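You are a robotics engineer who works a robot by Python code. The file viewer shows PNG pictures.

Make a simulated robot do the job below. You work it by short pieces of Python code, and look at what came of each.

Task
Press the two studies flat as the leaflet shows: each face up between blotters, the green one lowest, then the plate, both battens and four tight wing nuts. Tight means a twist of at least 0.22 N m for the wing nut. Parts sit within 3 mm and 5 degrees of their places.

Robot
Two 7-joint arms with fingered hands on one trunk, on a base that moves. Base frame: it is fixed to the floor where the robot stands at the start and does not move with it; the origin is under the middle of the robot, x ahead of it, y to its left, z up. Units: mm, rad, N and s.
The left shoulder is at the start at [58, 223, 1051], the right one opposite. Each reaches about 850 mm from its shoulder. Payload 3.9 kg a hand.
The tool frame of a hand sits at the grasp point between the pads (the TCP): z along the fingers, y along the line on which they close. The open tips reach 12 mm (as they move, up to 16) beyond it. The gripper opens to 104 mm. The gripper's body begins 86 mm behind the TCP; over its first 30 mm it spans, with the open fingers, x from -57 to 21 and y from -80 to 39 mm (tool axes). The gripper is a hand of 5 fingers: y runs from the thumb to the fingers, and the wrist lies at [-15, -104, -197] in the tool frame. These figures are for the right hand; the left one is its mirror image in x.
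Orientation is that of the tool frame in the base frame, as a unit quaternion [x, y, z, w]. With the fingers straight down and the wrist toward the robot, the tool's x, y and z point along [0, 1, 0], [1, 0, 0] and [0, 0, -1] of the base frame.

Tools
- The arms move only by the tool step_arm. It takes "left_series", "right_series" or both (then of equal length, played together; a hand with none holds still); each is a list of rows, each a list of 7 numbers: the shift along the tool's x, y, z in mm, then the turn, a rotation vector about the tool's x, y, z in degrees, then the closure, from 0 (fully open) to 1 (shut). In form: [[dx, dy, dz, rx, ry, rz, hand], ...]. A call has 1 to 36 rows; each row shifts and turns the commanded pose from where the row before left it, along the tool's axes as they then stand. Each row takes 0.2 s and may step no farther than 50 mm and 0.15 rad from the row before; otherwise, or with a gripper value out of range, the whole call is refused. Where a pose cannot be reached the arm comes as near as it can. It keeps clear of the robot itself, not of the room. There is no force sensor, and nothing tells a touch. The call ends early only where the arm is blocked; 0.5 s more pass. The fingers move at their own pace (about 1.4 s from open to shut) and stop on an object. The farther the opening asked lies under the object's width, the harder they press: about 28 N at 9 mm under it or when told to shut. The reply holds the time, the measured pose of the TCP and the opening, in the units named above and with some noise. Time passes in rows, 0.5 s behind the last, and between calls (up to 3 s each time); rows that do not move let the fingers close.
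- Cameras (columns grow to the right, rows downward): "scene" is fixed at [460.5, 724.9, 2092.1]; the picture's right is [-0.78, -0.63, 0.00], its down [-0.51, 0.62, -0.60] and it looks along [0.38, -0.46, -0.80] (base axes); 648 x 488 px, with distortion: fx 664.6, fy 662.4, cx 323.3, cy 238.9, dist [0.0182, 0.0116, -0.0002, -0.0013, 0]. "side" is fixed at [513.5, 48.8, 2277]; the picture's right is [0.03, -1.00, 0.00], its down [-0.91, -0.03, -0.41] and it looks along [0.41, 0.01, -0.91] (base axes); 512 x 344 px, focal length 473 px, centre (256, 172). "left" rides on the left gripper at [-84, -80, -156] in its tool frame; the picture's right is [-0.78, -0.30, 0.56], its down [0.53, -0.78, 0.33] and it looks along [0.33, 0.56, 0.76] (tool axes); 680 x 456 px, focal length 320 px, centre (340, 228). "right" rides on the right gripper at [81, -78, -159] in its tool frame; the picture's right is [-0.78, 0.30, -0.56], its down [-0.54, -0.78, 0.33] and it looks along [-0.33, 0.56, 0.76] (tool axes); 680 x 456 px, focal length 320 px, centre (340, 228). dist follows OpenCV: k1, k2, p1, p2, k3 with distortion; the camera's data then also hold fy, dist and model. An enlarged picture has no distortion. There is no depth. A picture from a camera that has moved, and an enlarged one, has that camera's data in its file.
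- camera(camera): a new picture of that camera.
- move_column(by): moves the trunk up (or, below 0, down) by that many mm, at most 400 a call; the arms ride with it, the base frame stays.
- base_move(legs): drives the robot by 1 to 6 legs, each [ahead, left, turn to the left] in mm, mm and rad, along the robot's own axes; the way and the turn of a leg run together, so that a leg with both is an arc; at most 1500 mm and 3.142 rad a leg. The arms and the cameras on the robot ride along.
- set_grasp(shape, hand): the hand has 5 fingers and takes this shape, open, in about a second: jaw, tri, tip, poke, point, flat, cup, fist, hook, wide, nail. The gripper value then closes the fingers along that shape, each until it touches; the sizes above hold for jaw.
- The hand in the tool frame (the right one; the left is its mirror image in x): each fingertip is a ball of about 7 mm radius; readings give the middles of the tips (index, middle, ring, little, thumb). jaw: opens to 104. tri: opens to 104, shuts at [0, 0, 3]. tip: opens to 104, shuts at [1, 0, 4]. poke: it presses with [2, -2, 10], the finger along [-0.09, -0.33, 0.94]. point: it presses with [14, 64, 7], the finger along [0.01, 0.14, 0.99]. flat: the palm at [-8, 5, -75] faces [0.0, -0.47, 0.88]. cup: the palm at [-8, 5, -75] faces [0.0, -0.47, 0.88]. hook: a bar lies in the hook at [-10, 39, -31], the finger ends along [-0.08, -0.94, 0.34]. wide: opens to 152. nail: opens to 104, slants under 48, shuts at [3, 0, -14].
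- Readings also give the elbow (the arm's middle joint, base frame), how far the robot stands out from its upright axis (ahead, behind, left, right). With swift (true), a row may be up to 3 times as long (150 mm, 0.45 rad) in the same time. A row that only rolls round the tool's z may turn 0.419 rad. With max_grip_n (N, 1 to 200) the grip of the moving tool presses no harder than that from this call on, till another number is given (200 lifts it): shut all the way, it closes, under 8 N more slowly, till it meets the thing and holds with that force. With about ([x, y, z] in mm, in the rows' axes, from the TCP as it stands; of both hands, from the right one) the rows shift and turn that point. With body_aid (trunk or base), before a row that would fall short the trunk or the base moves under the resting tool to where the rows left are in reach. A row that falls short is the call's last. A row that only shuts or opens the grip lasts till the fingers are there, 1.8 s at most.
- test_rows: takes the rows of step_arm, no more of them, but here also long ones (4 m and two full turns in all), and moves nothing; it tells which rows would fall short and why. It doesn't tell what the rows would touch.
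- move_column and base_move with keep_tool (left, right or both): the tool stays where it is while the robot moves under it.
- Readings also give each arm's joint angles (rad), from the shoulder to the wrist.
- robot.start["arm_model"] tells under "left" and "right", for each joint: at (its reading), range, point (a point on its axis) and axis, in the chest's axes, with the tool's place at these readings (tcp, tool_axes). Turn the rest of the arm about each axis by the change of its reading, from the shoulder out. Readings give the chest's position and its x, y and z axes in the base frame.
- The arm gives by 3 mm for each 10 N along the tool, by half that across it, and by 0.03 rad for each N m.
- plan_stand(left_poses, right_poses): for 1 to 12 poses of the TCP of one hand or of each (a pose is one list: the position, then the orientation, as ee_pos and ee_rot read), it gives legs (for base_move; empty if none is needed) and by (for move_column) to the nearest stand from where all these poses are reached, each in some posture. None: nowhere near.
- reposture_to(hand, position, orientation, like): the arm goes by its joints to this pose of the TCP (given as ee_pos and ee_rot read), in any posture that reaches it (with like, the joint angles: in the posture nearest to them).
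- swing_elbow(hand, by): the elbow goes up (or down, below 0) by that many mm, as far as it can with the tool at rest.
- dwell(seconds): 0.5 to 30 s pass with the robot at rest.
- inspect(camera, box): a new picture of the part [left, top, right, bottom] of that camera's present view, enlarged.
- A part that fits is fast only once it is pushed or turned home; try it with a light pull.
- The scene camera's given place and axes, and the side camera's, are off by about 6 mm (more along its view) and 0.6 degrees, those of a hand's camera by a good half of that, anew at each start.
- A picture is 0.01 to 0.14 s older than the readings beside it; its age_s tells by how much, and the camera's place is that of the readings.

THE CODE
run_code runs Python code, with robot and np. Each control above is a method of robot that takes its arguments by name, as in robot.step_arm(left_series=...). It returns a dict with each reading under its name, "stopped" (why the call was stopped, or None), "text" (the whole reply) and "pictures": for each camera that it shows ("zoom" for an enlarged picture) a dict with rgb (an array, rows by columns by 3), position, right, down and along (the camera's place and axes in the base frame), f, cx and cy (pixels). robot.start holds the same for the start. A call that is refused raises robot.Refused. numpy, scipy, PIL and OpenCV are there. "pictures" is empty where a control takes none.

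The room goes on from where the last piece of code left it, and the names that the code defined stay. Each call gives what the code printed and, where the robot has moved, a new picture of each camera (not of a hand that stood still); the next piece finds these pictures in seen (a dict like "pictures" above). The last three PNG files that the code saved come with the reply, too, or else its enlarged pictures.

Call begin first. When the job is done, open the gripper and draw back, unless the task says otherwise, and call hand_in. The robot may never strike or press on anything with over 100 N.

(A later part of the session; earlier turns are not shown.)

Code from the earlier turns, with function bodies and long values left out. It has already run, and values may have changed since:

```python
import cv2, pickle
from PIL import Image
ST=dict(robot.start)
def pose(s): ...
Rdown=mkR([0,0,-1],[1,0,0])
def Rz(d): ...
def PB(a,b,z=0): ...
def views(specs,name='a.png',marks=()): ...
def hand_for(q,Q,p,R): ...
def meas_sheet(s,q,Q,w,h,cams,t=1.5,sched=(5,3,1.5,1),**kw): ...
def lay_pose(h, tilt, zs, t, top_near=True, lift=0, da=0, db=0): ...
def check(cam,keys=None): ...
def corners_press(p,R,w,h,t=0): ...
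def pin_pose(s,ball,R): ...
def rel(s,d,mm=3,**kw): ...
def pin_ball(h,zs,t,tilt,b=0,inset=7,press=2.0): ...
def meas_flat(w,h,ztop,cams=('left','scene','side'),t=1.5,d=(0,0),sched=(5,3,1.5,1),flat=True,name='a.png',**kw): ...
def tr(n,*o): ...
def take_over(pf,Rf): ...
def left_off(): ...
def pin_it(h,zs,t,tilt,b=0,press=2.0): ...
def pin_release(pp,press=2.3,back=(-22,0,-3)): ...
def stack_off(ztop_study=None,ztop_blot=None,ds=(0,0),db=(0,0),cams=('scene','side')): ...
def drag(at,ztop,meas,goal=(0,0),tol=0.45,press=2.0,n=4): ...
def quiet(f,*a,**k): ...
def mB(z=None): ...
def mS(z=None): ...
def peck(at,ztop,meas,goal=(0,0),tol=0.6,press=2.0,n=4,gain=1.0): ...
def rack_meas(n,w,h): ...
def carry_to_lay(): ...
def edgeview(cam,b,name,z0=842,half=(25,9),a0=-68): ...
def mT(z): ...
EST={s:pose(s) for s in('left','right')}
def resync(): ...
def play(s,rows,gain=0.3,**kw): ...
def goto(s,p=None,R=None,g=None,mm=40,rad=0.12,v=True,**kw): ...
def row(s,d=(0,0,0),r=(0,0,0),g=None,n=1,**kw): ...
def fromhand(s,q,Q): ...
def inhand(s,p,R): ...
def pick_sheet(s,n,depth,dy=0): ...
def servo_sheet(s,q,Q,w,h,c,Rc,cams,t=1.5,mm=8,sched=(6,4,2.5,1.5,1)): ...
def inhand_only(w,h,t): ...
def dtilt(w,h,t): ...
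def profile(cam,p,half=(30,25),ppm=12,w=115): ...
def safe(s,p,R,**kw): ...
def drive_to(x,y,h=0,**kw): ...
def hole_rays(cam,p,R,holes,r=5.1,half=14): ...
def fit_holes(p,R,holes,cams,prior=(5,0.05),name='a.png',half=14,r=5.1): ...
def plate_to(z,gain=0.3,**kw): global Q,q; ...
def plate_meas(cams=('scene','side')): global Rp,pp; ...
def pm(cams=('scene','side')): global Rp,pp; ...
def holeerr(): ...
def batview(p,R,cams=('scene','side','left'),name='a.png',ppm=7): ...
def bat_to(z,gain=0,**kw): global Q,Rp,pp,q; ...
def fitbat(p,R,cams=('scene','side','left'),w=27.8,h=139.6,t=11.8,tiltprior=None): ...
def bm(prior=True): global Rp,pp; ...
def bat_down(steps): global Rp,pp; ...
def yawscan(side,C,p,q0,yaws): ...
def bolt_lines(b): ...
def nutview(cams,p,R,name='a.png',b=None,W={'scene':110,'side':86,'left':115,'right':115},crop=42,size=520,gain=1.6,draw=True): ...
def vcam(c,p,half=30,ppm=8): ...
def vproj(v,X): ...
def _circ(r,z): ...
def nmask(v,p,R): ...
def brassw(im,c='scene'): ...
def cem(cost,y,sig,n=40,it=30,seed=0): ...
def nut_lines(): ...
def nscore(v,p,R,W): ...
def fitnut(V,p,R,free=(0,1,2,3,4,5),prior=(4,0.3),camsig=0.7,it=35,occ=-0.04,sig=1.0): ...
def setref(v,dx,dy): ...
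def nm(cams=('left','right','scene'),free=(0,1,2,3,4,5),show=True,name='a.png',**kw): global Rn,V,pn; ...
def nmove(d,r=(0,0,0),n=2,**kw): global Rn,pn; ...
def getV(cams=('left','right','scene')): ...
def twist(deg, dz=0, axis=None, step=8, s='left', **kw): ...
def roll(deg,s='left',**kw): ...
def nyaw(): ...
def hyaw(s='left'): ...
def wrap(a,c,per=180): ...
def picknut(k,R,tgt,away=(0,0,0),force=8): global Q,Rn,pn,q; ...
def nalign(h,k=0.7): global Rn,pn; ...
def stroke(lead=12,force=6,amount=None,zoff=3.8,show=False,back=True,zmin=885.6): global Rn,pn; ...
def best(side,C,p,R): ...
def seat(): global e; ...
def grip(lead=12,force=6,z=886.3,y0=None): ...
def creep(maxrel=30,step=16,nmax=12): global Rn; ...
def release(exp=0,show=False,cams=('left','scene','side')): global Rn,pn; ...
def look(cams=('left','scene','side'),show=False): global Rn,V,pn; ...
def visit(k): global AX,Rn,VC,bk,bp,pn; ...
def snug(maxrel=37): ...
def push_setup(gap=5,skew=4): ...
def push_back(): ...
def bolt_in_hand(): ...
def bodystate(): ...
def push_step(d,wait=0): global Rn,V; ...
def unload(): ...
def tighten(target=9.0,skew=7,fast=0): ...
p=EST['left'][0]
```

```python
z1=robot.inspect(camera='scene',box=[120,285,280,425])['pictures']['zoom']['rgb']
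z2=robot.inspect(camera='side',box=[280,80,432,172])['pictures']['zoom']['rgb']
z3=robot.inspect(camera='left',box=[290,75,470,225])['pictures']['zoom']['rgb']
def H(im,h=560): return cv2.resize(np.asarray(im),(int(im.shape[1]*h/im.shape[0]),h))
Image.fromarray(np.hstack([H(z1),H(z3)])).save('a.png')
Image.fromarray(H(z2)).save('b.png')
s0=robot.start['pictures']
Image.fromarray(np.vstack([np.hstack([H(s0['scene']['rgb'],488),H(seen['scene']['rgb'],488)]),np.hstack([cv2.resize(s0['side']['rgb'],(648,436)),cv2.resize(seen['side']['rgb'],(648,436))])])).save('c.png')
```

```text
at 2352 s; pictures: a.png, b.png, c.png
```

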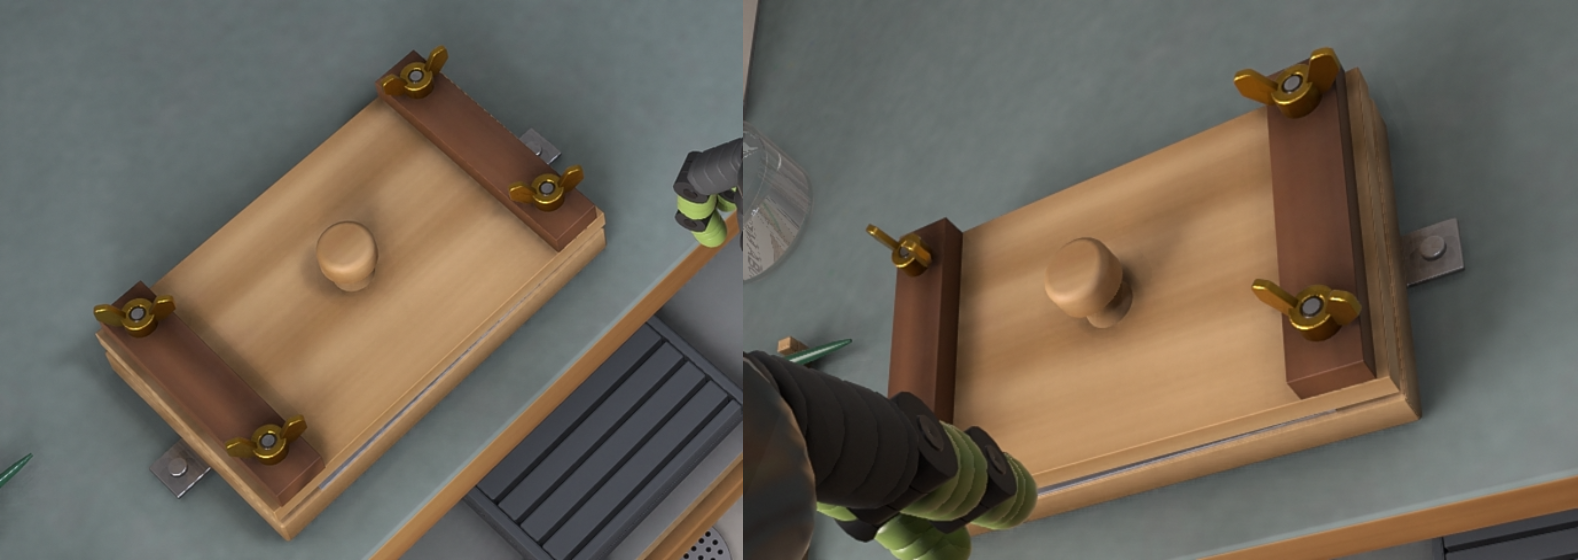

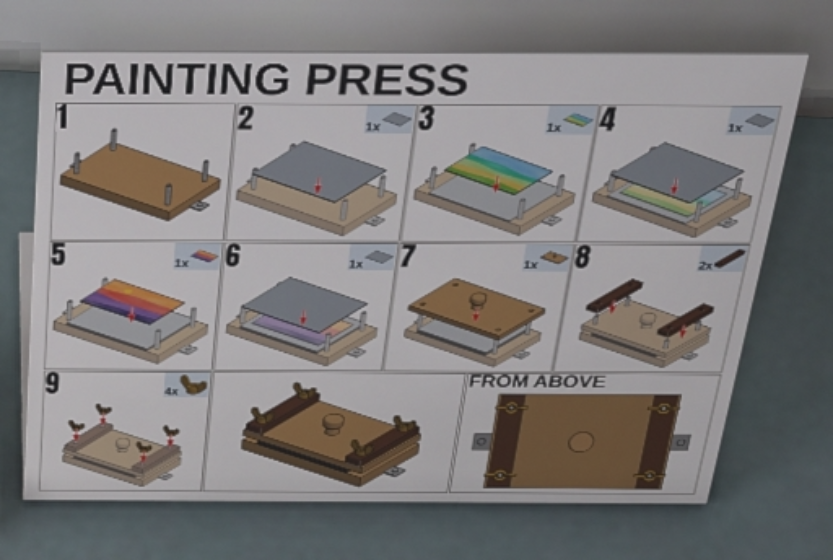

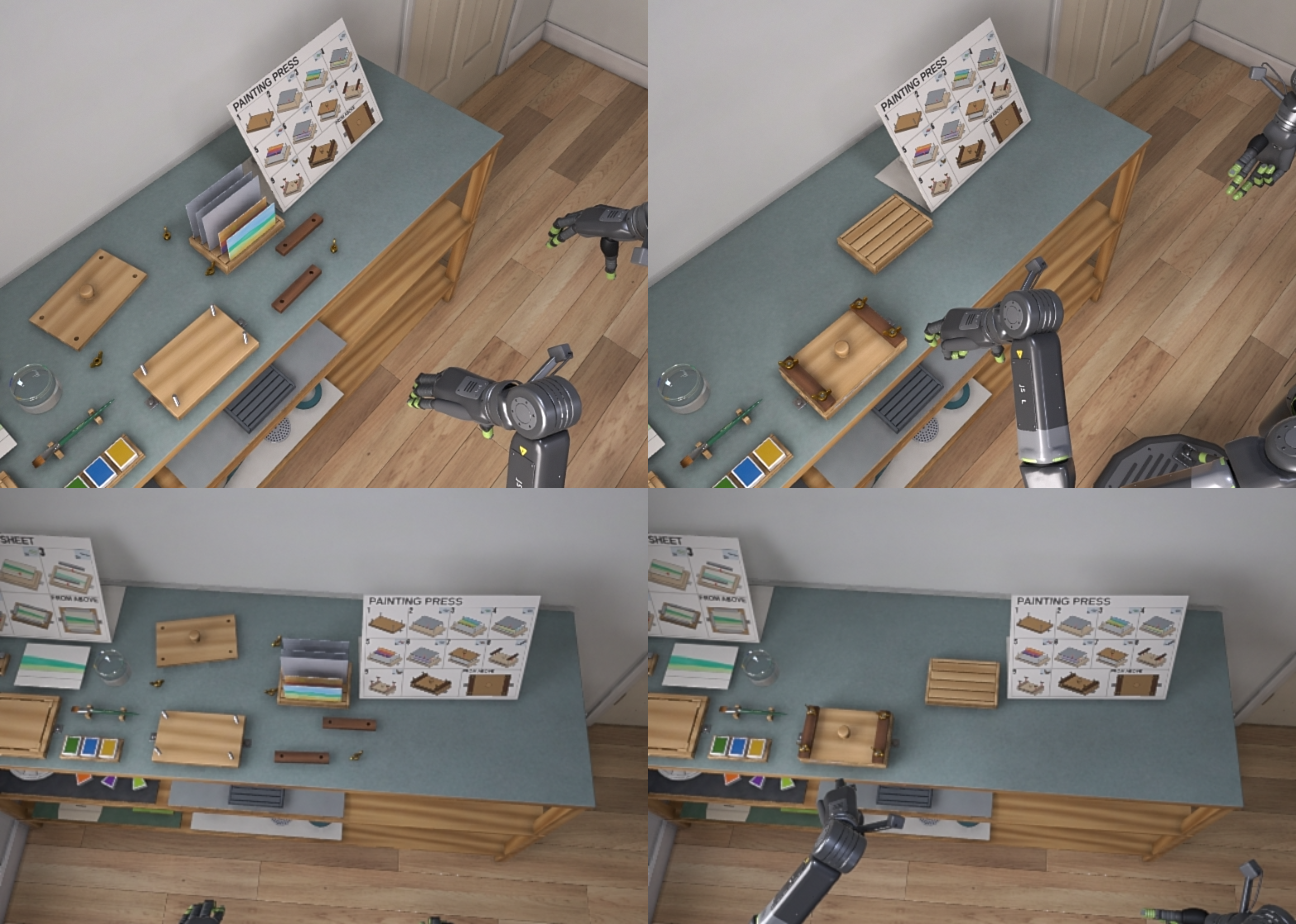

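Request:
hand_in()

```text
Handed in.
```

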